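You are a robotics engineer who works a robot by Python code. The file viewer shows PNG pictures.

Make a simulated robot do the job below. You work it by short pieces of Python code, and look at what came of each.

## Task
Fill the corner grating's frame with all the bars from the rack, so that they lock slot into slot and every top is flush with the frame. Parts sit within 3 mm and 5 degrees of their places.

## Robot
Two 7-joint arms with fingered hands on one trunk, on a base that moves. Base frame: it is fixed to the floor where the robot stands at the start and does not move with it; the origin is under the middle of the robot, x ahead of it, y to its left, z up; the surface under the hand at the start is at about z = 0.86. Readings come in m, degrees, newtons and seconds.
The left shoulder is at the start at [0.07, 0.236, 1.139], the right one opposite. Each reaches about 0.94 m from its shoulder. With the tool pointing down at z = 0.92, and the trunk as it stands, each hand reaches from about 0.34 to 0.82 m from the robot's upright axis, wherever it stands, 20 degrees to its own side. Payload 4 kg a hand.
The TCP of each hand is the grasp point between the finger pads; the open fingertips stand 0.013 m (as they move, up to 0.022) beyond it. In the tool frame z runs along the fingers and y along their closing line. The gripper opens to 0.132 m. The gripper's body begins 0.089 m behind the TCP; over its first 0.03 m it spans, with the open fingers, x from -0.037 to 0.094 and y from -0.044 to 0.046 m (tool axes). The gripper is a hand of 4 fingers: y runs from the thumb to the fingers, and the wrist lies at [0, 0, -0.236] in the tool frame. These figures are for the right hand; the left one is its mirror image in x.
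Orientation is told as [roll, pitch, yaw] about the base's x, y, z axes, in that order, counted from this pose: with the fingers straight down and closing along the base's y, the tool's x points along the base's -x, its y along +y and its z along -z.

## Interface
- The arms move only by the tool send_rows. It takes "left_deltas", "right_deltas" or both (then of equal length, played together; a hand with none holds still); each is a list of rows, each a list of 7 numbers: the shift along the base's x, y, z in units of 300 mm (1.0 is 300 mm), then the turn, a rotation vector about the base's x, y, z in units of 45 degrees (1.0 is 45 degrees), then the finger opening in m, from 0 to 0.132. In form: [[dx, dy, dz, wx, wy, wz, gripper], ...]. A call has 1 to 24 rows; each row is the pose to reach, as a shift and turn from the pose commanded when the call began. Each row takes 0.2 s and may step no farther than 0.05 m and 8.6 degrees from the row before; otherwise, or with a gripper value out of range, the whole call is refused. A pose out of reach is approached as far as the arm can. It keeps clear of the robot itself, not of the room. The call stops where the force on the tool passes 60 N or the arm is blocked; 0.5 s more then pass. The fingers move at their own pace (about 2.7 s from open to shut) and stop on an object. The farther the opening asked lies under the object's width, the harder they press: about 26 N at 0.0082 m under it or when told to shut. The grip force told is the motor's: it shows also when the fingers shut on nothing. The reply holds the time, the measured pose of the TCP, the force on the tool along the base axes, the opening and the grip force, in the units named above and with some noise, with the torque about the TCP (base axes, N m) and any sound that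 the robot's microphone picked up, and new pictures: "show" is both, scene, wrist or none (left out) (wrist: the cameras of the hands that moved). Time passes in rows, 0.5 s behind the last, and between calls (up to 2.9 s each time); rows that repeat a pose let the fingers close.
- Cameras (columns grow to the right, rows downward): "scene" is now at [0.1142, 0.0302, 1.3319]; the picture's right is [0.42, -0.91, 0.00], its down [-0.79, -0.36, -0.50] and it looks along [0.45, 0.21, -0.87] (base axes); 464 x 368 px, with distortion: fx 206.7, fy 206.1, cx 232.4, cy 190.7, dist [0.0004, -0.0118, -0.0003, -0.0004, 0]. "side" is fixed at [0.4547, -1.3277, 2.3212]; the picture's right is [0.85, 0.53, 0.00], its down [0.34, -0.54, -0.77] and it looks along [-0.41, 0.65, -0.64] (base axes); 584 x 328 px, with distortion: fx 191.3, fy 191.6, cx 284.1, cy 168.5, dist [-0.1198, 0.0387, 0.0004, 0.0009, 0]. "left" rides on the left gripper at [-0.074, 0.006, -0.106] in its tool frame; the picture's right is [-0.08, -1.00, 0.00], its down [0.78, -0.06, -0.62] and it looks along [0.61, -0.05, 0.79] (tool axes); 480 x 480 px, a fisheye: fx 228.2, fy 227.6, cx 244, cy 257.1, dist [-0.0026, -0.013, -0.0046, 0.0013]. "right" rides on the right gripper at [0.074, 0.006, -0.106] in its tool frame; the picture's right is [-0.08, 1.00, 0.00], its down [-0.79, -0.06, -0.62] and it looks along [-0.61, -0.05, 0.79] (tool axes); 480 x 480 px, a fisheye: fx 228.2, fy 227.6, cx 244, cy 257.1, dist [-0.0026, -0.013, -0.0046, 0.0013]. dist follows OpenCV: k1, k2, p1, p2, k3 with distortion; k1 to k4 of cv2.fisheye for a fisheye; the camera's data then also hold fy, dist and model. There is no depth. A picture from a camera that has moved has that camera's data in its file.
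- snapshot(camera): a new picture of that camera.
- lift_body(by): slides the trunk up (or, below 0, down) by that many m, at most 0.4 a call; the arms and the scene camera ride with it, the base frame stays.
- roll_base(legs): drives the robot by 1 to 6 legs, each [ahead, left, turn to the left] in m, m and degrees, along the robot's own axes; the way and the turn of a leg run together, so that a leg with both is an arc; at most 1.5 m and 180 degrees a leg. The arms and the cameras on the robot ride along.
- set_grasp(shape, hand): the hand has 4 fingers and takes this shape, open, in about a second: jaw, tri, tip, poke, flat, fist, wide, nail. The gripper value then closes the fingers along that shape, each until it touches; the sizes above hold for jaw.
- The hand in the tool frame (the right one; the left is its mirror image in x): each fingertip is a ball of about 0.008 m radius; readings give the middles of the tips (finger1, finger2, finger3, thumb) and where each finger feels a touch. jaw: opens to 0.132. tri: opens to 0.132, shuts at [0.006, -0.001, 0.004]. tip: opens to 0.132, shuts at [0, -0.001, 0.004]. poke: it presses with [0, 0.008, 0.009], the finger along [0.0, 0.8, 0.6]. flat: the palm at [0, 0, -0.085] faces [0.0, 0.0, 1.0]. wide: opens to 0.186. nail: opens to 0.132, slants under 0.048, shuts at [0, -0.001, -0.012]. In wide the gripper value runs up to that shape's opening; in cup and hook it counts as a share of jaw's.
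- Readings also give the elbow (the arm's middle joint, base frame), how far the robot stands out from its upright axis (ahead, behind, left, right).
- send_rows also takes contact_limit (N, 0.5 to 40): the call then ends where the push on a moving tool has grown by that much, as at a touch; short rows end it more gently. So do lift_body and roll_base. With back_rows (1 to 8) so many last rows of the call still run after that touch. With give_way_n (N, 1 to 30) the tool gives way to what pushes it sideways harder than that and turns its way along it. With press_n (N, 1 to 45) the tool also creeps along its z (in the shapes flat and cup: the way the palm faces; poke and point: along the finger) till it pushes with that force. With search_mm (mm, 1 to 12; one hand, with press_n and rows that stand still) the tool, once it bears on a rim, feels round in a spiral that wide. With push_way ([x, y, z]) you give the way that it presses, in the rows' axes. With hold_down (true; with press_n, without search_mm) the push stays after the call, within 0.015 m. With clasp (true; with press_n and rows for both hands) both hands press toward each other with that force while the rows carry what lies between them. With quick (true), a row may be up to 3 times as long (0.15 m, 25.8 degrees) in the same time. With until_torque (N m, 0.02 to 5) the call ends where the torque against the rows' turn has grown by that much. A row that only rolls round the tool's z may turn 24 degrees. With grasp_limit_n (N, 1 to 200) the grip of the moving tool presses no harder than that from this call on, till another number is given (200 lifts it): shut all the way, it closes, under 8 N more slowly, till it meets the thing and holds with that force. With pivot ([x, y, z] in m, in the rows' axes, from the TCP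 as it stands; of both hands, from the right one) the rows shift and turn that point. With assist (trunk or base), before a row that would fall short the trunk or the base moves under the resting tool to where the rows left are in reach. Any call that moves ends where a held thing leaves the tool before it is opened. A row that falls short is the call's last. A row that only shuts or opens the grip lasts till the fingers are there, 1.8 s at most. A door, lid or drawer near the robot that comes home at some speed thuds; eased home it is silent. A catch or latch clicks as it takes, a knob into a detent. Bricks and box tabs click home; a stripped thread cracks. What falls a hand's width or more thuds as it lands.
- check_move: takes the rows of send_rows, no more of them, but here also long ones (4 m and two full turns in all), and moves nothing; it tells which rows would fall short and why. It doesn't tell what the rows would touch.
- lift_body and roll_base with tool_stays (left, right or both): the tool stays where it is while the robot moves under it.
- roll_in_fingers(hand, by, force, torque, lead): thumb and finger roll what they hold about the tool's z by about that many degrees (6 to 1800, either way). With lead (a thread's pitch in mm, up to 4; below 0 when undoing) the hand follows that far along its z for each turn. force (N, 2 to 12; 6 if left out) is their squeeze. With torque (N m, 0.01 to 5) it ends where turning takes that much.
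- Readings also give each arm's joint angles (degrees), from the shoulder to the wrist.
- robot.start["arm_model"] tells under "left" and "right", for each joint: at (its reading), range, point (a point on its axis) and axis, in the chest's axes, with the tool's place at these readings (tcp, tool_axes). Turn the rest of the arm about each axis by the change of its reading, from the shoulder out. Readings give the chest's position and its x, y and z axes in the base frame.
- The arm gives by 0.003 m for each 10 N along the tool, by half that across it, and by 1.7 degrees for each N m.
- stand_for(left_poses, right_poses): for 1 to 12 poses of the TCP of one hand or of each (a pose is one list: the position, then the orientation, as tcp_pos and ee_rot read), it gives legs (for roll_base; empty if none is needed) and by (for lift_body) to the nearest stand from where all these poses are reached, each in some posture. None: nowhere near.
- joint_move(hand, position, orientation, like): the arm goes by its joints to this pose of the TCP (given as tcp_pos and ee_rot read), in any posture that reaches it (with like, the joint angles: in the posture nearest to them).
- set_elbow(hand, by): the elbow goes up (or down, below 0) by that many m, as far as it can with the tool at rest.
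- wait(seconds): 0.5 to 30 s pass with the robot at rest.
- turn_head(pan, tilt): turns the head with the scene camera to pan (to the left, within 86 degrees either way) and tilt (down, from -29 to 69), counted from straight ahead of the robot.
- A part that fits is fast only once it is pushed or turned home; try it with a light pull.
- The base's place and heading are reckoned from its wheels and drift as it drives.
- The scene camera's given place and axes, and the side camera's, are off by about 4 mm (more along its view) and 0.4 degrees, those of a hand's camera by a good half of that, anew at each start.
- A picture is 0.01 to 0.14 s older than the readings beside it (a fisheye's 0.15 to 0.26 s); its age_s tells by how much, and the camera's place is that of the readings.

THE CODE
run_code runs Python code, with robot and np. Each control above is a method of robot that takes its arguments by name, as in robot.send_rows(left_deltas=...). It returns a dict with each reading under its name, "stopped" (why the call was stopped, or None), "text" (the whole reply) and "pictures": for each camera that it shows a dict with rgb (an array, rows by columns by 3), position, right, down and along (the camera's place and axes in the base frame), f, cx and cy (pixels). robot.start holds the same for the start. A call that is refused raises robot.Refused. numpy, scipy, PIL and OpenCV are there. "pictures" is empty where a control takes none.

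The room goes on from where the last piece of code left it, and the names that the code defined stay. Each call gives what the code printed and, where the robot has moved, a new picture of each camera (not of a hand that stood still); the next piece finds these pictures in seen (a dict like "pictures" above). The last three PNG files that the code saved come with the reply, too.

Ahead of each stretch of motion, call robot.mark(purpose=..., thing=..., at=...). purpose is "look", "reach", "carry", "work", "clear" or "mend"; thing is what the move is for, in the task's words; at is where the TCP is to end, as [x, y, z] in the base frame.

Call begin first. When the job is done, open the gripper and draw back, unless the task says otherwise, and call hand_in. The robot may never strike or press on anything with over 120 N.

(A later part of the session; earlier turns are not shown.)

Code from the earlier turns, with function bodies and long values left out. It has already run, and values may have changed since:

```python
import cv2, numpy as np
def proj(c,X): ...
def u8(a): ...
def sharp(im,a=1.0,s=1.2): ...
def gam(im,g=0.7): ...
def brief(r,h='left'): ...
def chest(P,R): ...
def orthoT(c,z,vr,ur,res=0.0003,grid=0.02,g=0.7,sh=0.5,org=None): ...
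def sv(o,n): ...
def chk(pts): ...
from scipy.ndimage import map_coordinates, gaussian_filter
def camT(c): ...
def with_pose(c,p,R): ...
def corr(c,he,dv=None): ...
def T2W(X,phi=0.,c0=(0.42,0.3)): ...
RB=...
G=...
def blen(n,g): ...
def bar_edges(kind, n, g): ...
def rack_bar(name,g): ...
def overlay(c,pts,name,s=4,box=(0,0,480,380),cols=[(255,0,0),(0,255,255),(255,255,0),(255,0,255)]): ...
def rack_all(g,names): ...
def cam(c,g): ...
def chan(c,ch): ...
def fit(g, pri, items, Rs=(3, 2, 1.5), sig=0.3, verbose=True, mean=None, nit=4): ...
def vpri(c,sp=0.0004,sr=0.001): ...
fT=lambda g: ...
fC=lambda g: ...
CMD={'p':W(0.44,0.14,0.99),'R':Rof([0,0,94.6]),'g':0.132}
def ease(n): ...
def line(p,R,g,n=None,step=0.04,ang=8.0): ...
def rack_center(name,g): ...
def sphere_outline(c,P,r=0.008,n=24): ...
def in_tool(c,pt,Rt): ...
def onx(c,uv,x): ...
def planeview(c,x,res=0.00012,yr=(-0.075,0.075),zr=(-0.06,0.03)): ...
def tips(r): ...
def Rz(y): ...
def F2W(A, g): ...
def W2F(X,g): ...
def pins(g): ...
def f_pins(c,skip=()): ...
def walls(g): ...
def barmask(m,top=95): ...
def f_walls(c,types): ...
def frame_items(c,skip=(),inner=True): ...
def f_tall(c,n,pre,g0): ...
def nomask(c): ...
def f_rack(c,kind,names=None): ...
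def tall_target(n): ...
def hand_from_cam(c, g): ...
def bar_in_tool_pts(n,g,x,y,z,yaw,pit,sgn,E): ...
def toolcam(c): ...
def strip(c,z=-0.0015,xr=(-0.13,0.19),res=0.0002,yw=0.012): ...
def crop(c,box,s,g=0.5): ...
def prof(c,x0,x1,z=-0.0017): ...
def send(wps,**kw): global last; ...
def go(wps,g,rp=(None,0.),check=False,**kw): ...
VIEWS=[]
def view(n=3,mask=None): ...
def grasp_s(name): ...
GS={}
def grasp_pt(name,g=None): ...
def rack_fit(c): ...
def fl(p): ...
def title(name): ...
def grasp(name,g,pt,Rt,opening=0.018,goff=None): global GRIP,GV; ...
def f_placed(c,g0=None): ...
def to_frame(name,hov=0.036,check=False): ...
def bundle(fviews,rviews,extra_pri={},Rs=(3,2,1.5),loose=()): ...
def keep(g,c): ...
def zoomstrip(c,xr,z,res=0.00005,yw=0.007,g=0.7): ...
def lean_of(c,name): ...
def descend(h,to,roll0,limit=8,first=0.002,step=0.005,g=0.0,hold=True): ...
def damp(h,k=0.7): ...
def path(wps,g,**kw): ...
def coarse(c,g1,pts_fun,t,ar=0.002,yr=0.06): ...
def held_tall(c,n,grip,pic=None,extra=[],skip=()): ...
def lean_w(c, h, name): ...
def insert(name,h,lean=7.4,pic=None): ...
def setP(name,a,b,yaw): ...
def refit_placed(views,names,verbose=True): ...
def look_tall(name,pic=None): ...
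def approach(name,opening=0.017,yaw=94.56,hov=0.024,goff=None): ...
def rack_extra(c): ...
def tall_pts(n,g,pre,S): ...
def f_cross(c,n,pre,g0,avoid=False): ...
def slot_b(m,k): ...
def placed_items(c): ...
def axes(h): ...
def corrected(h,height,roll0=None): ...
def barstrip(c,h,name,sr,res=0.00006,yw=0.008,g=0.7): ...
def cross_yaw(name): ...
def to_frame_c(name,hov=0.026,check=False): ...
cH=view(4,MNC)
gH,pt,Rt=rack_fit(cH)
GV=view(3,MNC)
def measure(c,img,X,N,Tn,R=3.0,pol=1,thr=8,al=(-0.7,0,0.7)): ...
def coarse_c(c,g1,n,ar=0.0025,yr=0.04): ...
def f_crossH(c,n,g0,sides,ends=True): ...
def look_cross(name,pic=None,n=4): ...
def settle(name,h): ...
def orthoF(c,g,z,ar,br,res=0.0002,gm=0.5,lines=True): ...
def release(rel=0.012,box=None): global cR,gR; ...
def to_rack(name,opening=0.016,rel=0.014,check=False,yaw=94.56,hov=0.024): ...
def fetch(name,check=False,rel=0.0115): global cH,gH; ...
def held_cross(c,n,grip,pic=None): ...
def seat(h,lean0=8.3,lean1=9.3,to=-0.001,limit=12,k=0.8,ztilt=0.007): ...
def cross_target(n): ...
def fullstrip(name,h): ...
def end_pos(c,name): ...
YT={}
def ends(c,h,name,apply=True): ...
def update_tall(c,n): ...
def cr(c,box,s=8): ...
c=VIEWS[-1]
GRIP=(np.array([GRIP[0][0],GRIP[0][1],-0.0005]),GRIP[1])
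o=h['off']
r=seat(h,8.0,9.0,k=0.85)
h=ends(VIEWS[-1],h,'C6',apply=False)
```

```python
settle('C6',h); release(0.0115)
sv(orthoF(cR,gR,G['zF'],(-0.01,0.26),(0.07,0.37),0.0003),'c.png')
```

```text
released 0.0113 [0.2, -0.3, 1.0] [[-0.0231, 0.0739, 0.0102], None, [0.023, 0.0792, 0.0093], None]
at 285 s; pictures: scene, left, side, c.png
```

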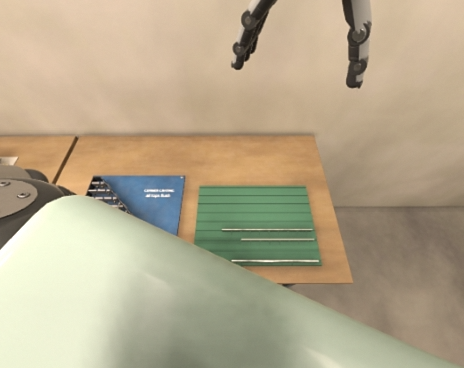

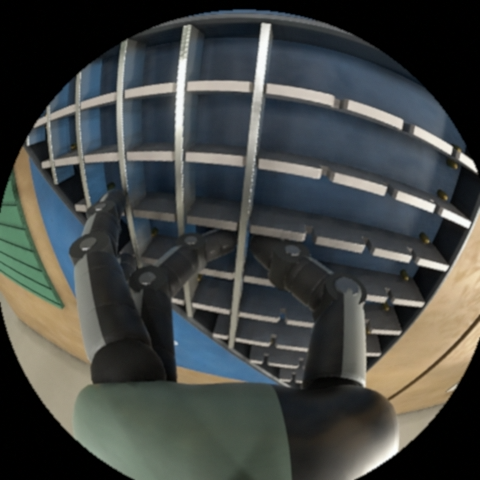

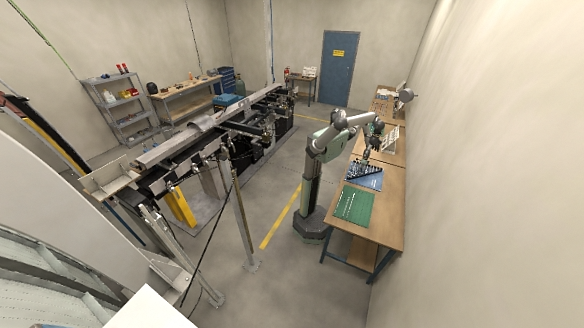

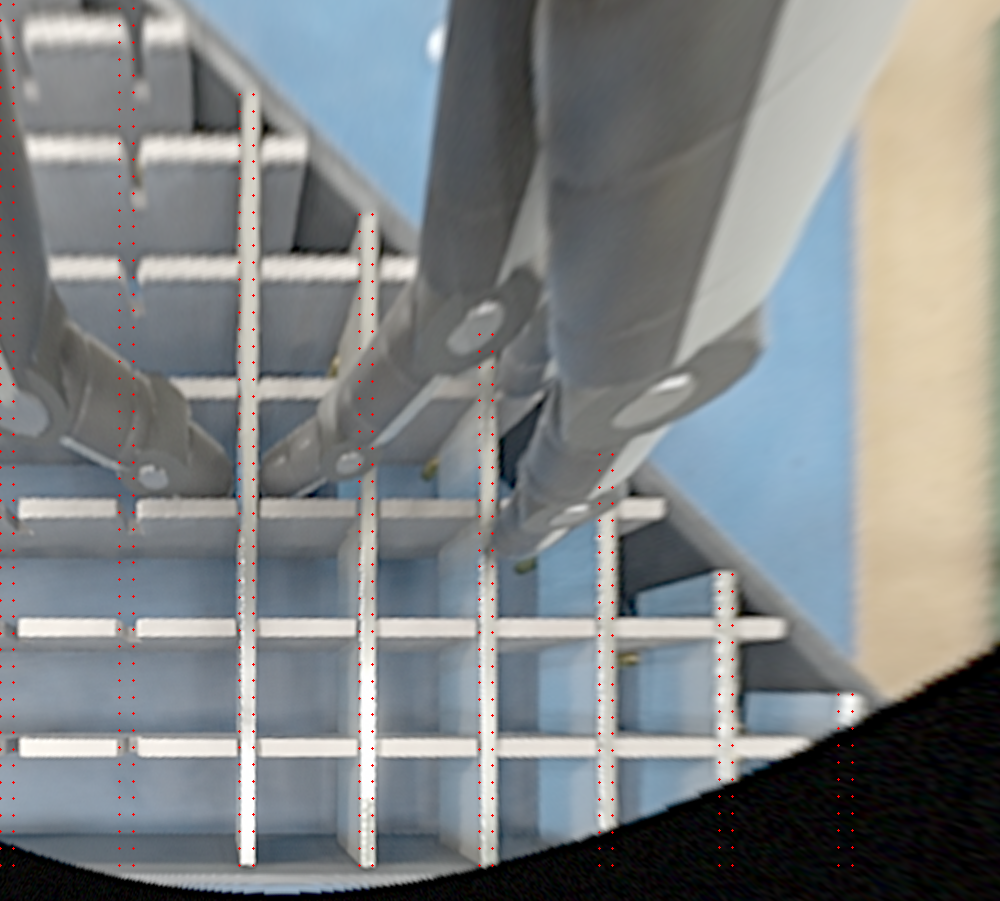

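```python
LEAND=2.0; GOFF=np.array([0,-0.0005,-0.0003]); fetch('C7'); print({k:GS.get(k) for k in ('C7','C8','C9')},[blen(n,G) for n in (7,8,9)])
```

```text
t 290.1 stopped None pos [0.3388, -0.0153, 0.8983] rot [2.0, 0.1, 94.7] F [1.0, 0.0, -0.4] T [-0.01, 0.02, 0.04] w 0.0154 gf 0.0 q [71.1, 5.9, -109.4, 91.1, -68.2, -17.6, 19.1] chest [-0.0128, 0.1415, 1.4385]
rack res [(102, 0.15), (40, 0.09), (93, 0.05)] view [-1.2  0.3 -1.2  0.2  1.4  1.3] rpy [ 1.96  0.03 94.74] hand-cmd [-0.  -2.   0.5]
t 292.6 stopped None pos [0.3386, -0.0111, 0.8734] rot [1.9, 0.2, 94.2] F [0.9, -0.5, 1.1] T [0.0, -0.01, 0.02] w 0.0007 gf 26.0 q [68.8, 5.6, -111.0, 88.0, -65.4, -18.6, 15.9] chest [-0.0128, 0.1415, 1.4385]
touch [None, [0.0001, 0.0019, 0.0037], None, [0.0004, -0.0018, 0.0026]]
rack res [(70, 0.4), (29, 0.08), (82, 0.07)] view [ 0.7 -1.   0.7  3.2 -0.5  4.2] rpy [ 1.87 -0.08 94.41] hand-cmd [ 0.2 -1.9 -0.1]
grip [ 4.09 -0.3  -0.94] grasp pt [ 0.09 -0.29 -0.94] [-1.      0.0022  0.0016]
[[-0.023, 0.0949, -0.0059], [-0.0004, 0.0059, 0.0055], [0.0232, 0.0934, -0.0051], [0.0001, -0.0084, 0.0019]] [1.02, 0.03, 3.82]
{'C7': np.float64(0.1294913010600423), 'C8': np.float64(0.15649130106004233), 'C9': np.float64(0.16544263377668952)} [np.float64(0.2669846398099866), np.float64(0.30293597252663385), np.float64(0.33888730524328103)]
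at 293 s; pictures: scene, left, side
```

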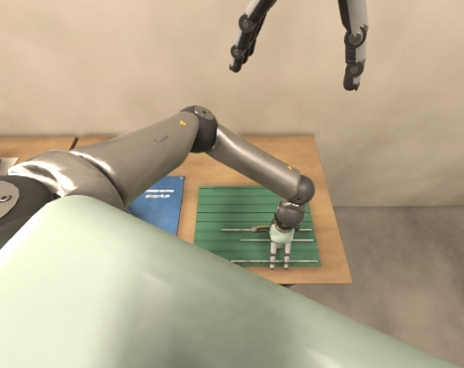

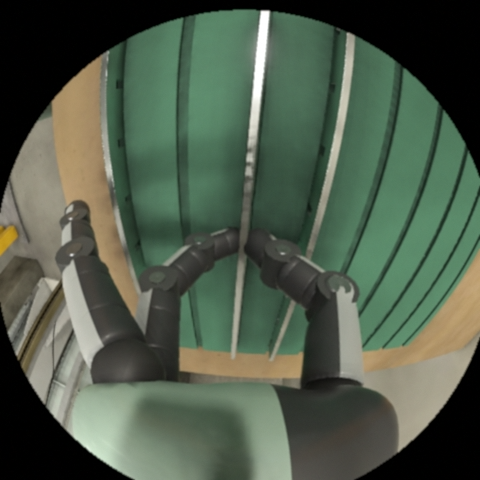

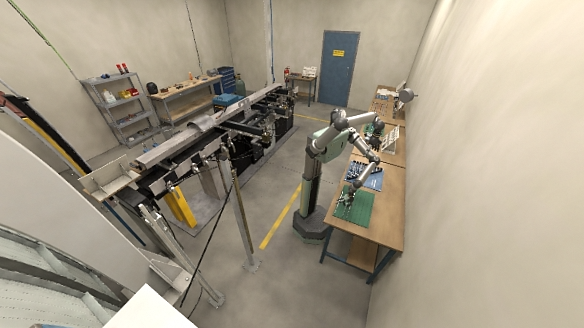

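```python
LEAND=8.0; SIDE=[1]; r=to_frame_c('C7',check=True); h=look_cross('C7','a.png',6)
update_tall(VIEWS[-1],7); h=held_cross(VIEWS[-1],7,GRIP); h=ends(VIEWS[-1],h,'C7')
sv(fullstrip('C7',h),'c.png'); print([l for l in r['text'].split('\n') if 'stand' in l or 'ahead' in l])
```

```text
23 every row is in reach
t 298.1 stopped None pos [0.3339, 0.6333, 0.9123] rot [8.1, 0.0, -175.6] F [-0.1, 0.3, -1.0] T [0.01, 0.01, 0.0] w 0.0006 gf 26.3 q [68.6, 109.0, -123.1, 103.8, -34.2, 3.5, 14.6] chest [-0.0126, 0.1444, 1.4369]
[[-0.0227, 0.0853, 0.0008], [-0.0004, 0.0059, 0.0055], [0.0232, 0.0782, 0.002], [0.0001, -0.0084, 0.0019]]
res 379 0.17 bar 77 0.14 view [-0.9  0.7 -0.  -1.   0.9 -2.6] slip [ 0.81 -0.08 -0.02 -2.64 -0.96] side [0.06 0.87 1.44] upright 1.26
bar off: across 1.14 along -0.22  top above frame 25.45 mm yaw -0.07 pitch -0.07 deg hand rpy [   8.15   -0.08 -175.66] hand-cmd [-0.1 -0.3 -0.5]
tall db {9: np.float64(0.22), 8: np.float64(-0.1), 7: np.float64(-0.11), 6: np.float64(0.29), 5: np.float64(0.94), 4: np.float64(1.09), 3: np.float64(1.77)}
res 380 0.17 bar 77 0.14 view [-0.9  0.7 -0.  -1.   0.9 -2.6] slip [ 0.81 -0.08 -0.02 -2.64 -0.96] side [0.06 0.87 1.44] upright 1.26
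bar off: across 0.85 along -0.22  top above frame 25.46 mm yaw -0.07 pitch -0.07 deg hand rpy [   8.15   -0.08 -175.66] hand-cmd [-0.1 -0.3 -0.5]
ends {1: (np.float64(1.0), np.float64(-0.6), 43)} -> along -0.14 pitch -0.34
camera across -9.88
['stands out: [0.453, 0.288, 0.669, 0.292]']
at 298 s; pictures: scene, left, side, a.png, c.png
```

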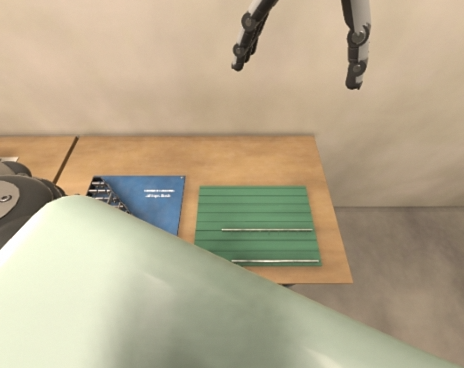

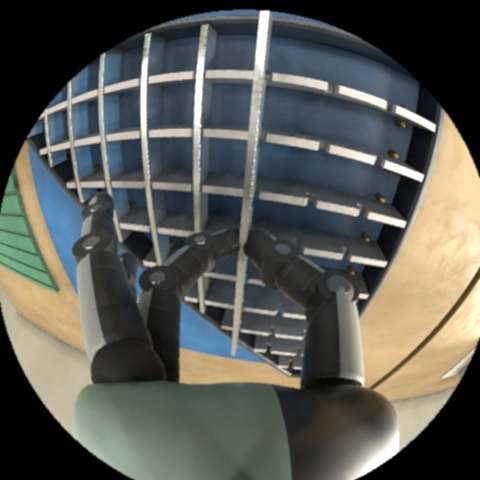

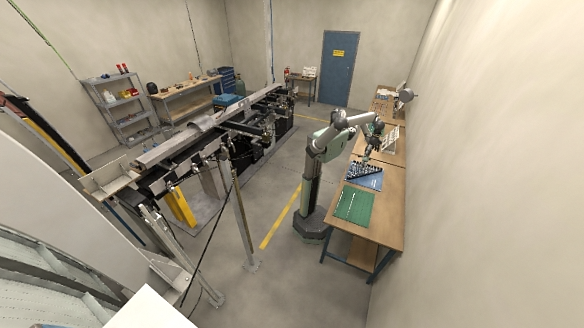

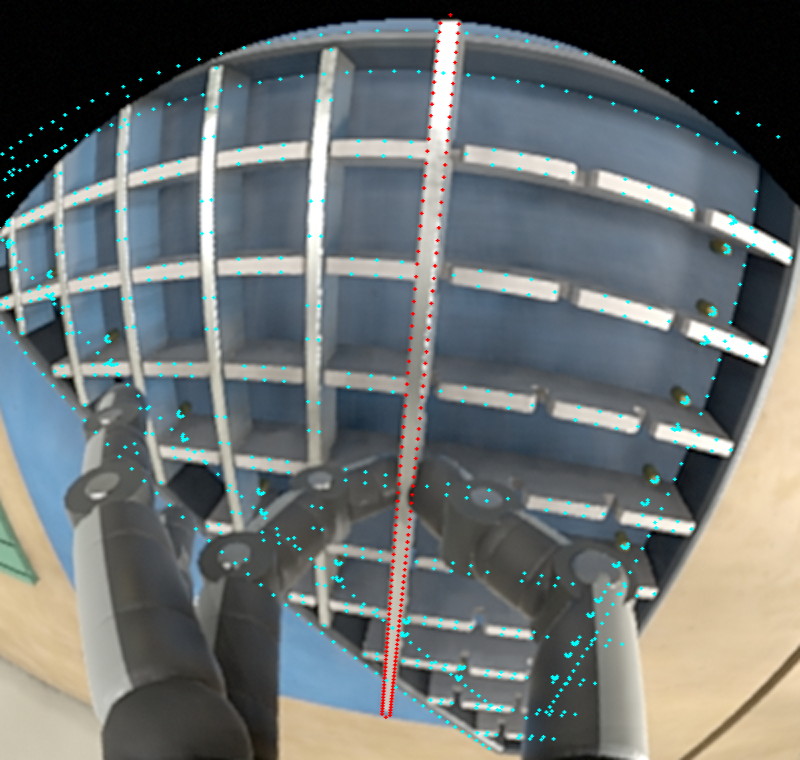

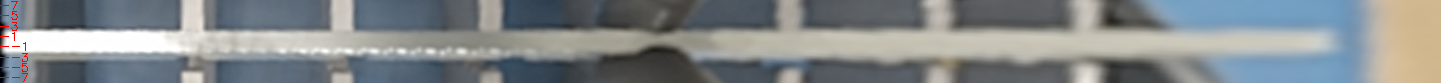

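```python
def aim(h,n,k=0.85):
    ms=list(range(9,9-n,-1)); db=np.array([G['PT%db'%m]-tall_target(m)[1] for m in ms]); a=np.array([(10-m)*G['p'] for m in ms])-blen(n,G)/2
    sl,c0=np.polyfit(a,np.clip(db,-0.0012,0.0012),1); o=h['off']; h['off']=(o[0]-k*c0,o[1],o[2],o[3]-k*sl,o[4]); print('aim',round(c0*1e3,2),round(np.degrees(sl),2),'->',np.round(np.array(h['off'][:3])*1e3,2),np.degrees(h['off'][3:]).round(2)); return h
h=aim(h,7)
r=descend(h,0.0135,np.sin(np.radians(8)),limit=6,first=0.0015,step=0.005); brief(r)
h=look_cross('C7','a.png',6); h=ends(VIEWS[-1],h,'C7'); sv(fullstrip('C7',h),'c.png')
```

```text
aim 0.44 0.36 -> [ 0.48 -0.14 25.46] [-0.37 -0.34]
t 299.6 stopped None pos [0.3328, 0.6344, 0.8986] rot [8.2, 0.3, -175.7] F [-3.9, -1.3, -1.0] T [0.01, 0.05, 0.04] w 0.0007 gf 25.9 q [68.6, 107.2, -125.8, 102.2, -31.0, 3.7, 14.9] chest [-0.0131, 0.1442, 1.4369]
res 336 0.16 bar 78 0.12 view [-0.4 -2.5  2.   1.5  1.5 -2.1] slip [ 0.82 -0.07 -0.02 -5.69 -0.8 ] side [-0.08  0.35  1.39] upright 1.27
bar off: across 1.48 along -1.22  top above frame 14.20 mm yaw -0.25 pitch 0.33 deg hand rpy [   8.18    0.31 -175.65] hand-cmd [-1.2 -1.5  0.2]
res 334 0.18 bar 78 0.15 view [-0.1 -2.2  1.4  1.   2.3 -2.4] slip [ 0.82 -0.14 -0.03 -6.23 -1.72] side [-0.03  0.39  1.35] upright 1.28
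bar off: across 1.30 along -1.15  top above frame 13.54 mm yaw -0.26 pitch 0.24 deg hand rpy [   8.2     0.27 -175.67] hand-cmd [-1.1 -1.3 -0.5]
ends {1: (np.float64(1.0), np.float64(-1.6), 40)} -> along -1.02 pitch -0.19
camera across -10.0
at 300 s; pictures: scene, left, side, a.png, c.png
```

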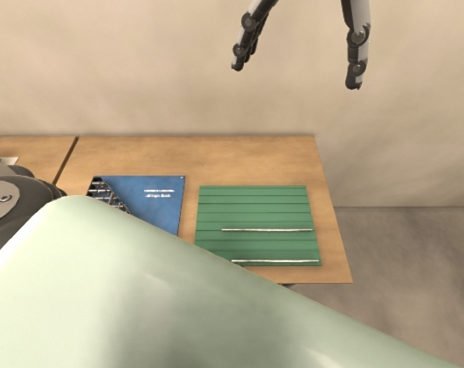

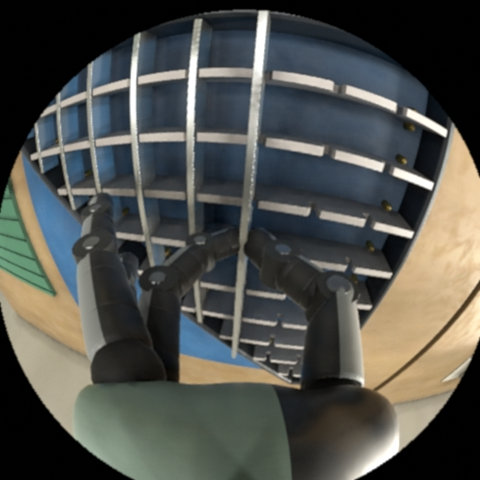

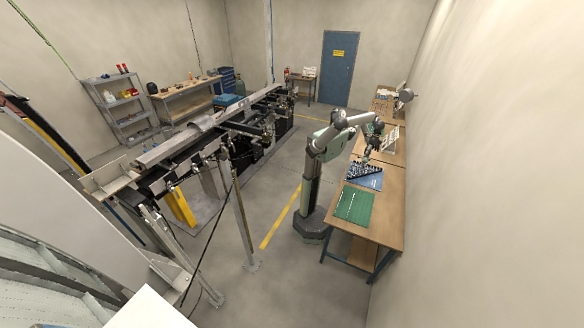

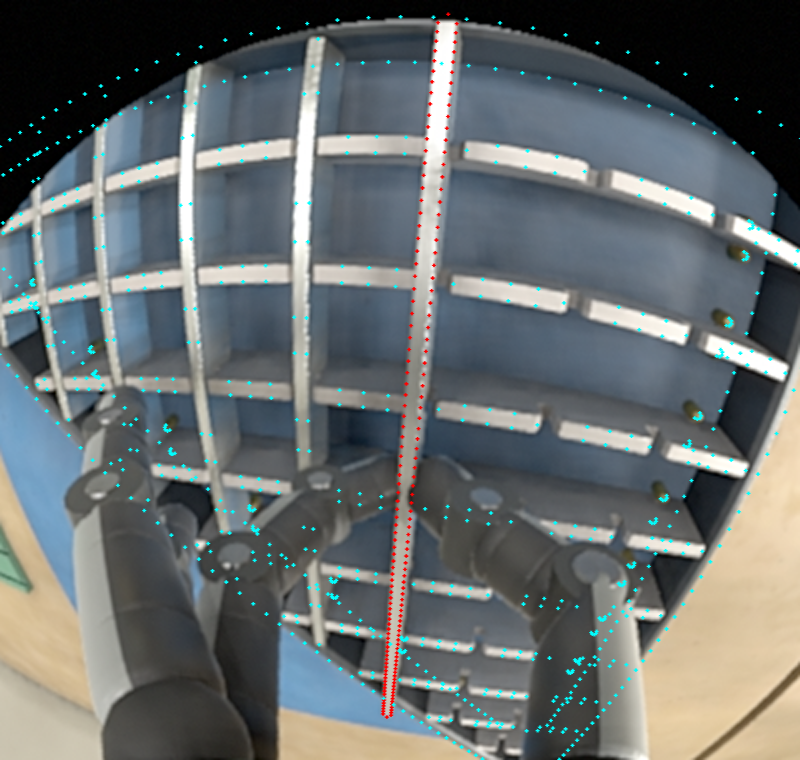

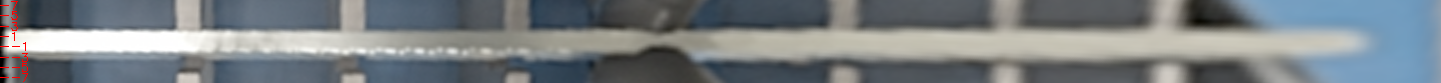

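```python
h=aim(h,7); o=h['off']; h['off']=(o[0],0.0008,o[2],o[3],o[4])
r=seat(h,8.0,9.0,k=0.85); h=look_cross('C7','a.png'); h=ends(VIEWS[-1],h,'C7',apply=False)
```

```text
aim 0.44 0.36 -> [ 0.93 -1.02 13.54] [-0.57 -0.19]
t 301.8 stopped None pos [0.3323, 0.6353, 0.8846] rot [8.7, 0.5, -176.3] F [-3.1, 1.7, 8.3] T [0.05, 0.02, -0.01] w 0.0007 gf 26.2 q [65.6, 103.7, -127.6, 99.7, -25.6, 5.1, 15.6] chest [-0.0134, 0.1431, 1.4395]
[[-0.0227, 0.0853, 0.0008], [-0.0004, 0.0059, 0.0055], [0.0232, 0.0782, 0.002], [0.0001, -0.0084, 0.0019]] [None, [-0.0001, 0.0003, 0.004], [0.0213, 0.0746, 0.0088], [-0.0006, -0.0022, 0.0027]] []
res 293 0.19 bar 78 0.15 view [-1.5 -1.1  1.1  0.3  0.4  0. ] slip [  0.78   0.09   0.02 -10.38   1.13] side [0.04 0.3  0.99] upright 1.54
bar off: across 0.21 along -1.12  top above frame -0.48 mm yaw 0.24 pitch 0.61 deg hand rpy [   8.56    0.48 -176.41] hand-cmd [-0.6 -1.   0. ]
ends {1: (np.float64(1.0), np.float64(1.6), 38)} -> along -1.21 pitch +0.67
at 302 s; pictures: scene, left, side, a.png
```

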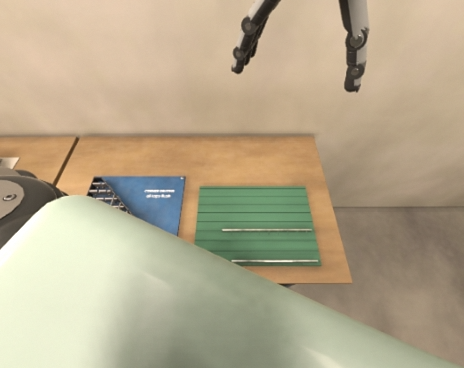

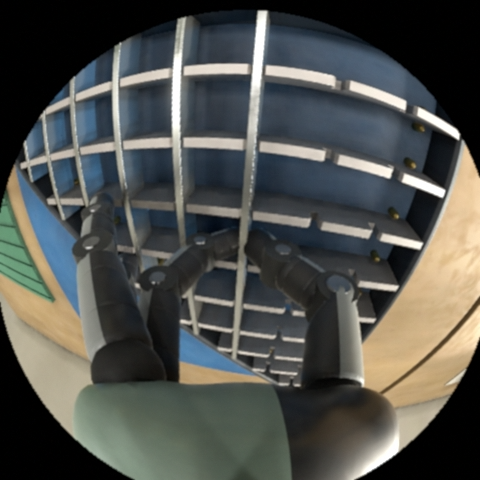

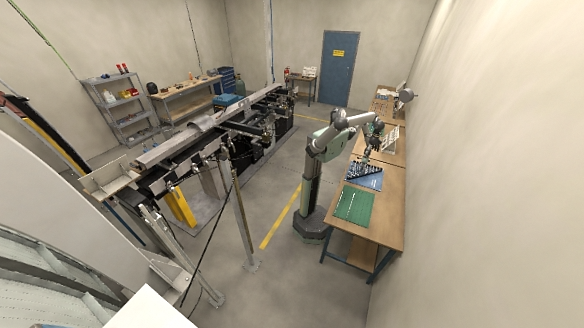

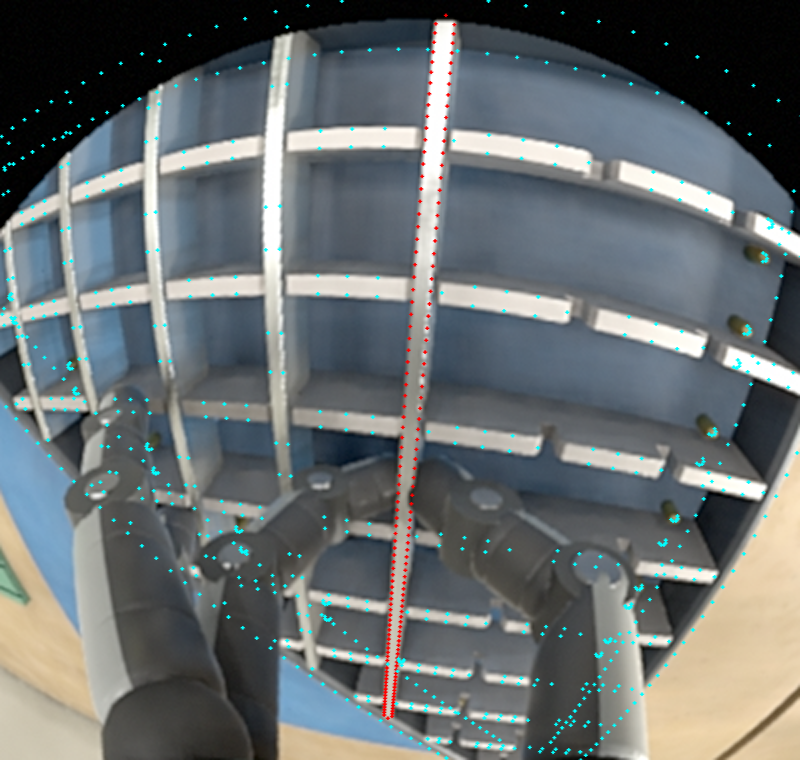

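```python
h['Hb']=cross_target(7)[1]
settle('C7',h); release(0.0115)
sv(orthoF(cR,gR,G['zF'],(-0.01,0.30),(0.0,0.31),0.0003),'c.png')
```

```text
released 0.011 [0.0, 0.3, 0.5] None
at 304 s; pictures: scene, left, side, c.png
```

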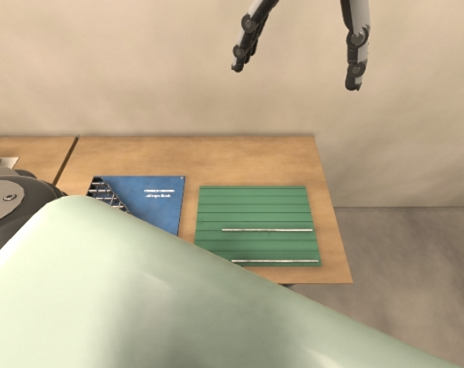

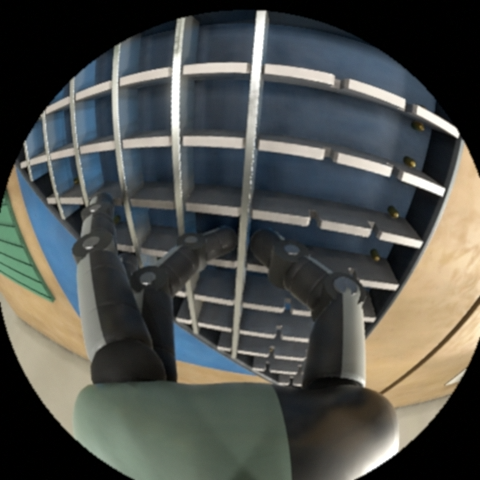

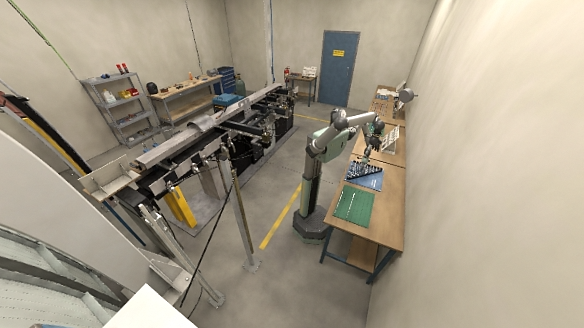

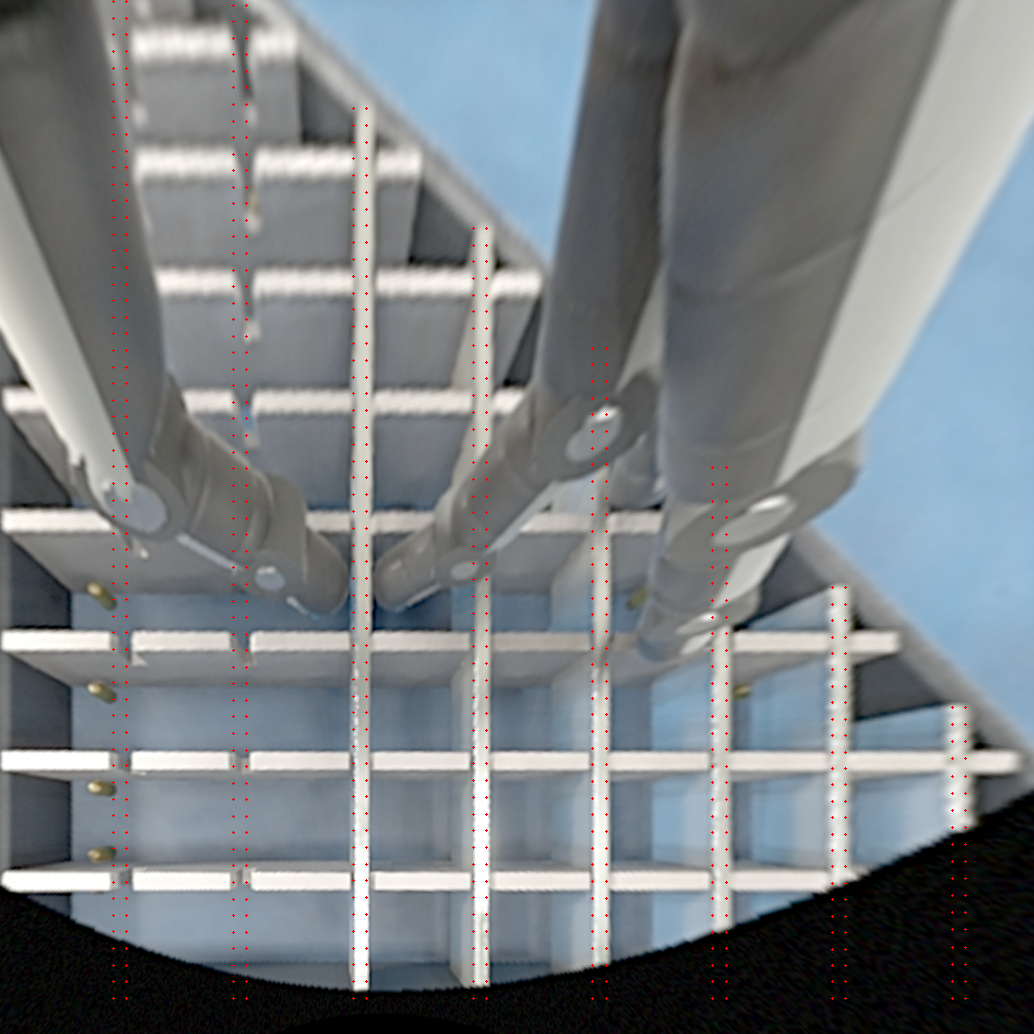

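```python
print({k:round(float(v),5) for k,v in G.items() if not k.startswith(('V','P','_')) and np.isscalar(v)})
```

```text
{'p': 0.03595, 'a': 0.03514, 'b': 0.01614, 'w': 0.0075, 'tT': 0.00455, 'tC': 0.00361, 'zT': 0.88399, 'zC': 0.874, 'rv': 0.2617, 'rp': 0.03802, 'uL': 0.25295, 'uR': -0.17764, 'rphi': -0.00105, 'bias': 0.45284, 'hx': 7e-05, 'hy': -0.00103, 'hz': -0.00089, 'hrx': -0.00333, 'hry': 0.00491, 'hrz': -0.00077, 'L1_0': -0.0011, 'L1_1': -0.00076, 'L1_2': 0.00074, 'L1_3': -0.00112, 'L1_4': -0.00025, 'L1_5': 0.00052, 'L2_0': 0.00141, 'L2_1': 0.00144, 'L2_2': -0.00065, 'L2_3': 0.00168, 'L2_4': 0.00086, 'L2_5': 0.00158, 'L3_0': -0.00091, 'L3_1': -0.00014, 'L3_2': -0.00029, 'L3_3': 0.00026, 'L3_4': -0.00015, 'L3_5': 0.00109, 'fv': 0.25254, 'fu': 0.71468, 'fphi': -0.00056, 'zP': 0.85688, 'zF': 0.88685, 'ps': 0.01153, 'pl': 0.01379, 'ph': 0.03555, 'zd': 0.86415, 'pr': 0.00138, 'r0': 0.03577, 'hs': 0.37878, 'sw': 0.35136, 'wt': 0.00533, 'ch': 0.00165, 'bf': 0.0, 'bp': 0.0, 'L0_0': -0.00172, 'L0_1': -0.00105, 'L0_2': 0.00067, 'L0_3': -0.00204, 'L0_4': -0.00346, 'L0_5': -0.00214, 'L6_0': -0.00014, 'L6_1': -9e-05, 'L6_2': -0.00027, 'L6_3': 0.00059, 'L6_4': 0.00183, 'L6_5': -0.00177, 'L4_0': 0.00021, 'L4_1': -0.0005, 'L4_2': -0.00039, 'L4_3': -0.00021, 'L4_4': -0.00072, 'L4_5': -0.00082, 'L5_0': -0.00046, 'L5_1': 0.00052, 'L5_2': 0.00038, 'L5_3': -0.00053, 'L5_4': -0.00286, 'L5_5': 0.00072, 'biasp': 0.73565, 'biasf': -0.25141, 'biast': -0.18487, 'L7_0': 0.00016, 'L7_1': -0.00038, 'L7_2': -0.00089, 'L7_3': 0.00011, 'L7_4': 0.00053, 'L7_5': -0.00199, 'L9_0': -0.00096, 'L9_1': 0.00034, 'L9_2': 0.00084, 'L9_3': -0.00148, 'L9_4': -1e-05, 'L9_5': -0.0006, 'L10_0': 0.00042, 'L10_1': 0.00013, 'L10_2': -0.00017, 'L10_3': -0.00194, 'L10_4': 0.00011, 'L10_5': 0.00034, 'kv0': 0.24755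, 'kv1': 0.57979, 'ku0': -0.19398, 'ku1': 0.26493, 'zR': 0.85802, 'zB': 0.84761, 'gw': 0.00656, 'biask': -0.04846, 'biasg': -0.19419}
at 304 s; pictures: none, as the robot has not moved
```

```python
def sideview(c,g,name,res=0.00025,show=True):
    n,sg=RB[name][2:]; L=blen(n,g); cc=cam(c,g); C=rack_center(name,g); _,eu=grasp_pt(name,g); ev=np.array([eu[1],-eu[0],0])
    sd=np.sign((cc['position']-C)@ev); S=np.arange(-0.006,L+0.006,res); Z=np.arange(0.006,-0.022,-res); Ss,Zz=np.meshgrid(S,Z)
    X=C+sg*(Ss-L/2)[...,None]*eu+sd*0.002*ev+Zz[...,None]*np.array([0,0,1.])
    uv=proj(cc,X).astype(np.float32); o=u8(cv2.remap(gam(sharp(c['rgb'],0.7),0.6).astype(np.float32),uv[...,0],uv[...,1],cv2.INTER_CUBIC)).copy()
    for k in range(n):
        x=int(round((g['a']+k*g['p']+0.006)/res)); cv2.line(o,(x,0),(x,18),(255,0,0),1)
    for s in (0,L): x=int(round((s+0.006)/res)); cv2.line(o,(x,0),(x,18),(0,0,255),1)
    return o
gG,_,_=rack_fit(GV)
ims=[sideview(cH,gH,'C9'),sideview(GV,gG,'C9'),sideview(cH,gH,'C8'),sideview(GV,gG,'C8')]
w=max(i.shape[1] for i in ims); sv(np.vstack([np.pad(i,((0,4),(0,w-i.shape[1]),(0,0))) for i in ims]),'b.png')
```

```text
rack res [(70, 0.4), (29, 0.08), (82, 0.07)] view [ 0.7 -1.   0.7  3.2 -0.5  4.2] rpy [ 1.87 -0.08 94.41] hand-cmd [   6.7 -648.7  -12.3]
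at 304 s; pictures: b.png
```

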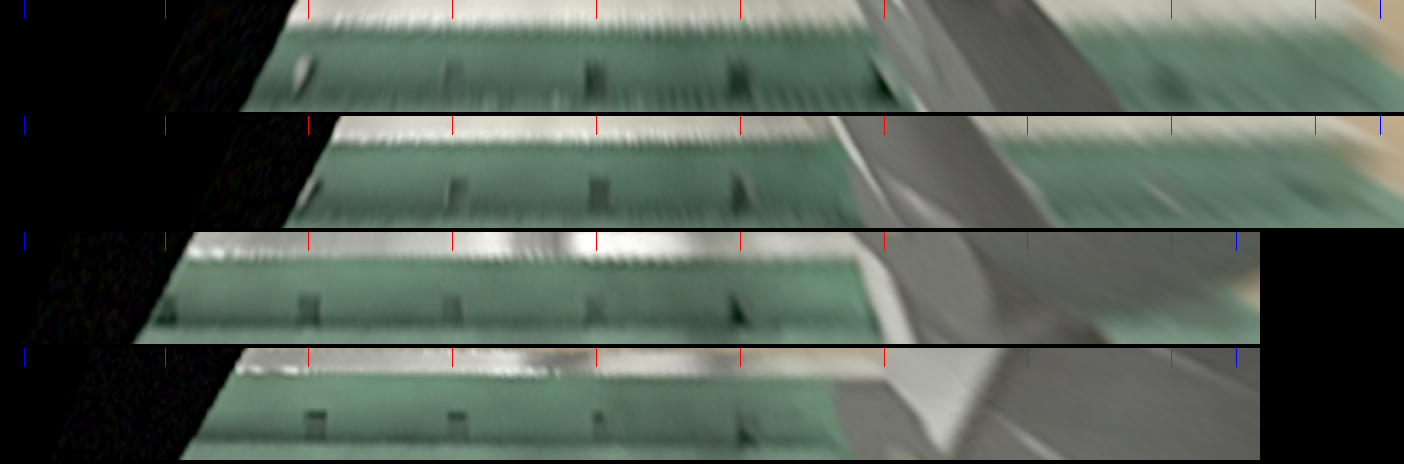

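```python
LEAND=2.0; GOFF=np.array([0,-0.0005,-0.0003]); fetch('C8')
gG,ptG,RtG=rack_fit(GV)
ims=[sideview(cH,gH,'C9'),sideview(GV,gG,'C9')]
sv(np.vstack([np.pad(i,((0,4),(0,0),(0,0))) for i in ims]),'b.png')
```

```text
t 309.4 stopped None pos [0.2624, -0.0093, 0.8985] rot [2.3, 0.2, 94.8] F [0.2, 0.2, 0.2] T [-0.01, 0.04, 0.0] w 0.0161 gf 0.1 q [71.6, 0.3, -115.0, 99.0, -66.6, -20.4, 32.6] chest [-0.0125, 0.14, 1.4388]
rack res [(75, 0.1), (47, 0.14), (98, 0.1)] view [-0.6 -1.2  0.6 -1.4 -0.8  0.2] rpy [ 2.11  0.14 94.79] hand-cmd [-0.6 -1.1 -0.3]
t 312.3 stopped None pos [0.2621, -0.0091, 0.8744] rot [2.2, 0.1, 94.2] F [0.2, 0.0, 1.4] T [-0.03, 0.0, 0.03] w 0.0024 gf 26.6 q [70.4, -0.5, -117.8, 96.1, -63.2, -20.7, 29.9] chest [-0.0115, 0.1398, 1.4368]
touch [None, [0.001, 0.0005, 0.0038], None, [0.0007, -0.0026, 0.0031]]
rack res [(73, 0.14), (35, 0.26), (86, 0.16)] view [-0.6  1.  -1.  -1.3 -1.4 -3.2] rpy [ 2.14  0.27 94.11] hand-cmd [-0.8 -0.1 -1. ]
grip [-3.99 -0.54 -1.03] grasp pt [ 1.03 -0.57 -1.01] [-1.      0.0077 -0.0045]
[[-0.0229, 0.0927, -0.0032], [-0.0006, 0.006, 0.0037], [0.0231, 0.0932, -0.0036], [0.0002, -0.0084, 0.0021]] [1.16, -0.05, 3.44]
rack res [(73, 0.14), (35, 0.26), (86, 0.16)] view [-0.6  1.  -1.  -1.3 -1.4 -3.2] rpy [ 2.14  0.27 94.11] hand-cmd [-0.8 -0.1 -1. ]
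at 312 s; pictures: scene, left, side, b.png
```

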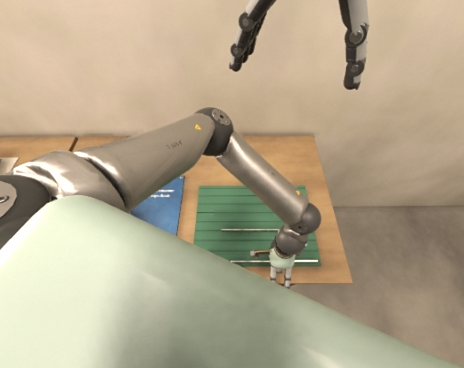

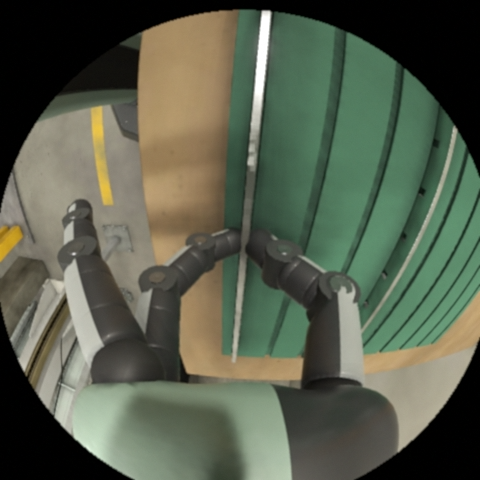

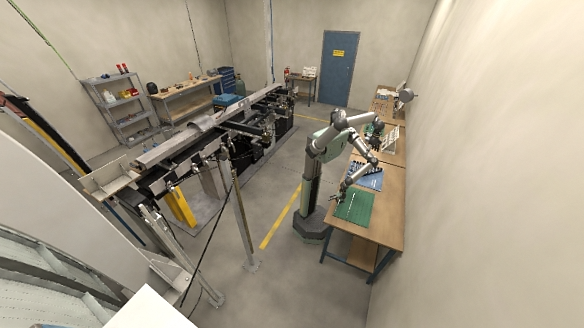

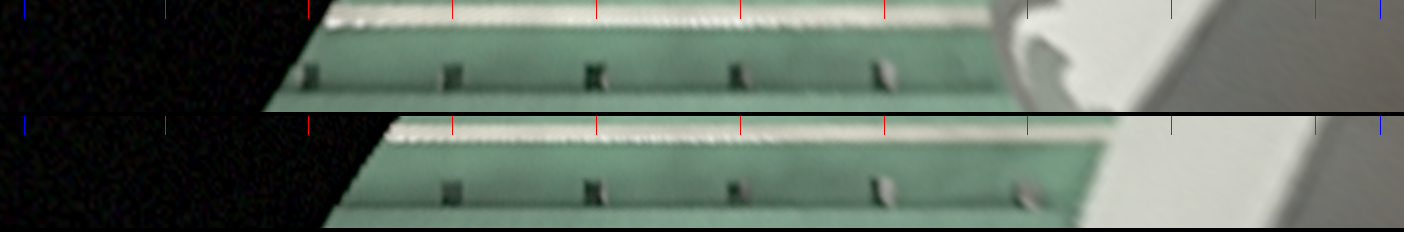

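```python
GRIP=(GRIP[0]+np.array([-0.0002,0,0.0002]),GRIP[1])
LEAND=8.0; SIDE=[1]; r=to_frame_c('C8',check=True); h=look_cross('C8','a.png',6)
update_tall(VIEWS[-1],8); h=held_cross(VIEWS[-1],8,GRIP); h=ends(VIEWS[-1],h,'C8')
sv(fullstrip('C8',h),'c.png')
```

```text
24 every row is in reach
t 318.0 stopped None pos [0.3554, 0.6727, 0.9109] rot [7.8, 0.1, -175.6] F [0.4, 0.4, -1.8] T [-0.02, 0.02, -0.04] w 0.0024 gf 26.1 q [73.4, 107.5, -124.4, 95.2, -37.8, 8.5, 10.9] chest [-0.0128, 0.1439, 1.4345]
[[-0.0234, 0.0878, 0.001], [-0.0006, 0.006, 0.0037], [0.0231, 0.0778, 0.0029], [0.0002, -0.0084, 0.0021]]
res 351 0.18 bar 80 0.1 view [ 0.8  1.  -0.2  1.8  1.5  0.5] slip [ 0.34 -0.    0.    9.68  0.01] side [-0.15  0.54  0.93] upright 1.0
bar off: across -0.16 along 0.72  top above frame 24.35 mm yaw 0.35 pitch -0.40 deg hand rpy [   7.68   -0.09 -175.63] hand-cmd [ 0.7  0.5 -1.7]
tall db {9: np.float64(-0.29), 8: np.float64(-0.29), 7: np.float64(-0.26), 6: np.float64(0.06), 5: np.float64(0.94), 4: np.float64(1.09), 3: np.float64(1.29), 2: np.float64(-0.38)}
res 356 0.18 bar 80 0.1 view [ 0.8  1.  -0.2  1.8  1.5  0.4] slip [ 0.34 -0.    0.    9.68  0.01] side [-0.15  0.54  0.93] upright 1.0
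bar off: across -0.16 along 0.72  top above frame 24.35 mm yaw 0.35 pitch -0.40 deg hand rpy [   7.68   -0.09 -175.63] hand-cmd [ 0.7  0.6 -1.7]
ends {1: (np.float64(1.3), np.float64(11.7), 11)} -> along +0.74 pitch +1.30
camera across -8.26
at 318 s; pictures: scene, left, side, a.png, c.png
```

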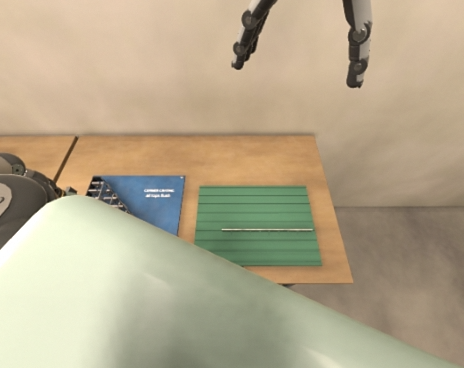

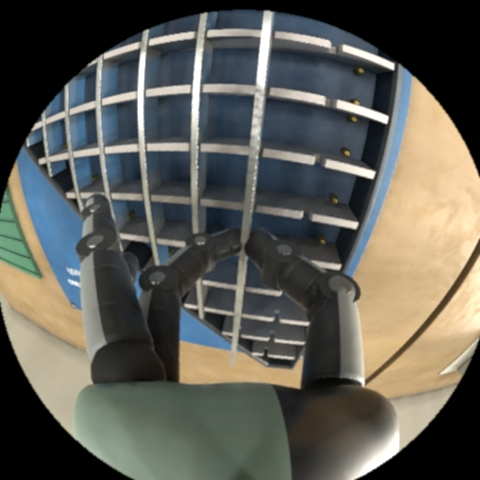

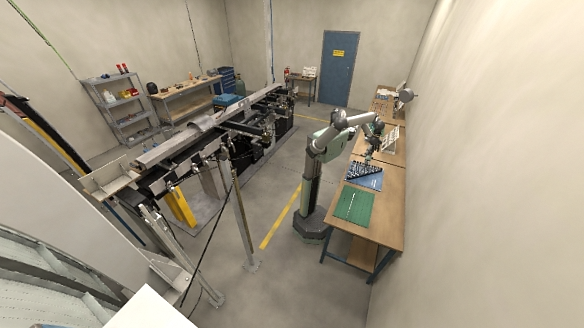

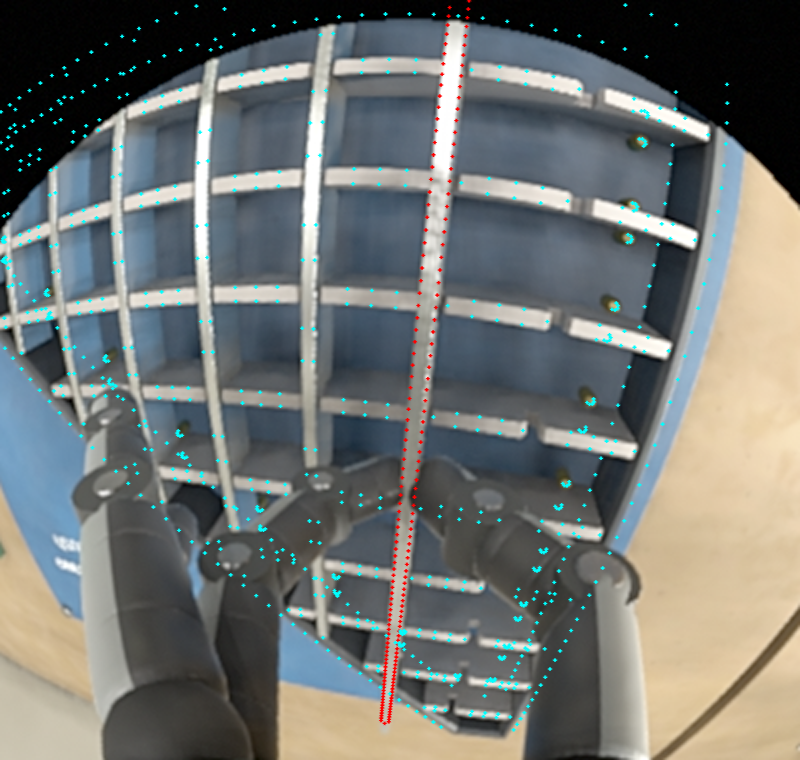

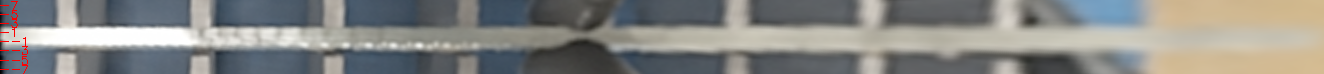

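```python
c=VIEWS[-1]
def crb(c,box,s=10):
    x0,y0,x1,y1=box; a=c['rgb'][y0:y1,x0:x1].astype(np.float32); d=a[...,2]-a[...,0]; d=(d-d.min())/(np.ptp(d))*255
    return np.vstack([cv2.resize(u8(a),None,fx=s,fy=s,interpolation=cv2.INTER_CUBIC),cv2.resize(u8(np.dstack([d]*3)),None,fx=s,fy=s,interpolation=cv2.INTER_CUBIC)])
sv(np.hstack([crb(GV,(215,340,255,380)),crb(c,(215,340,255,380))]),'b.png')
ct=toolcam(c); L=blen(8,G); e=GRIP[0][0]+L/2
print([(dz,proj(ct,np.array([[e,-0.001,GRIP[0][2]+dz*1e-3]]))[0].round(1)) for dz in (2,0,-2,-4,-6)])
```

```text
[(2, array([232.9, 360.4])), (0, array([232.9, 362. ])), (-2, array([232.8, 363.7])), (-4, array([232.8, 365.4])), (-6, array([232.7, 367.1]))]
at 318 s; pictures: b.png
```

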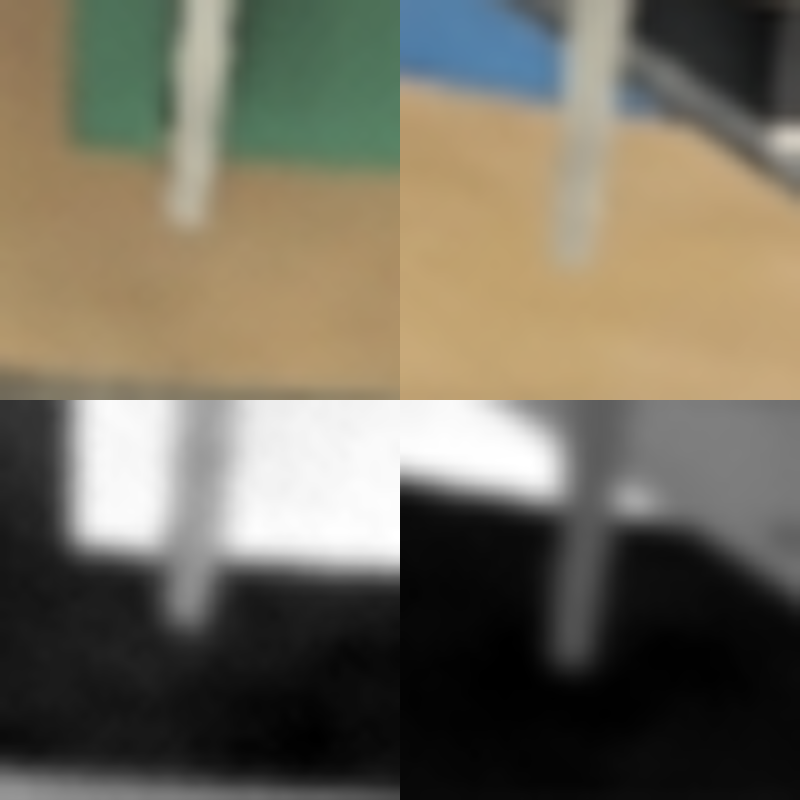

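```python
def antic(h,k=0.8):
    d=k*(np.array([-0.0003,-0.0012,0.0])-(h['pt']-CMD['p'])); ea,eb=axes(h); o=h['off']
    h['off']=(o[0]+d@ea,o[1]+d@eb,o[2]+d[2],o[3],o[4]); print('expected',np.round(np.array(h['off'][:3])*1e3,2),ea.round(2),eb.round(2)); return h
def farpitch(c,name):
    ct=toolcam(c); n=RB[name][2]; L=blen(n,G); e=GRIP[0][0]+L/2; out=[]
    for cc in (GV,c):
        a=cc['rgb'].astype(np.float32); d=a[...,2]-a[...,0]; y0=YT.get((cc['id'],1),GRIP[0][1])
        dz=np.arange(0.012,-0.012,-0.0001); uv=proj(toolcam(cc),np.c_[np.full(len(dz),e),np.full(len(dz),y0),GRIP[0][2]+dz])
        pr=np.stack([np.mean([map_coordinates(a[...,j],[uv[:,1],uv[:,0]+q],order=3) for q in (-0.7,0,0.7)],0) for j in range(3)],1)
        g=np.linalg.norm(pr[16:]-pr[:-16],axis=1); i=np.argmax(g); m=np.abs(np.arange(len(g))-i)<20; wt=np.clip(g-0.7*g[i],0,None)*m
        out.append((-(wt@dz[8:-8])/wt.sum(),g[i]))
    print('far end up',[(round(o[0]*1e3,1),round(o[1])) for o in out]); return (out[1][0]-out[0][0])/e
h=aim(h,8); h=antic(h); o=h['off']; h['off']=(o[0],o[1],o[2],o[3],np.radians(1.5))
r=descend(h,0.0135,np.sin(np.radians(8)),limit=6,first=0.001,step=0.005); brief(r)
h=look_cross('C8','a.png',6); h=ends(VIEWS[-1],h,'C8'); sv(fullstrip('C8',h),'c.png')
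sv(np.hstack([crb(GV,(215,340,255,380)),crb(VIEWS[-1],(215,340,255,380))]),'b.png')
```

```text
aim 0.22 0.22 -> [-0.34  0.74 24.35] [0.16 1.3 ]
expected [ 0.99 -0.15 25.68] [ 0.08 -1.    0.  ] [1.   0.08 0.  ]
t 319.7 stopped None pos [0.3564, 0.6741, 0.899] rot [8.4, -1.4, -175.2] F [-0.5, 0.2, -1.8] T [0.01, -0.02, 0.0] w 0.0024 gf 26.0 q [72.8, 103.9, -127.4, 91.9, -35.3, 11.0, 12.6] chest [-0.013, 0.1446, 1.4397]
res 333 0.19 bar 79 0.11 view [ 0.5 -1.2  0.1  1.6  5.3 -0.8] slip [ 0.38  0.    0.   10.33  0.01] side [-0.15  0.6   1.03] upright 1.13
bar off: across 1.37 along 0.34  top above frame 13.48 mm yaw 0.07 pitch -1.98 deg hand rpy [   8.32   -1.66 -175.31] hand-cmd [ 0.3 -2.  -0.3]
ends {1: (np.float64(1.3), np.float64(10.1), 8)} -> along +0.36 pitch -0.53
camera across -9.07
at 320 s; pictures: scene, left, side, a.png, c.png, b.png
```

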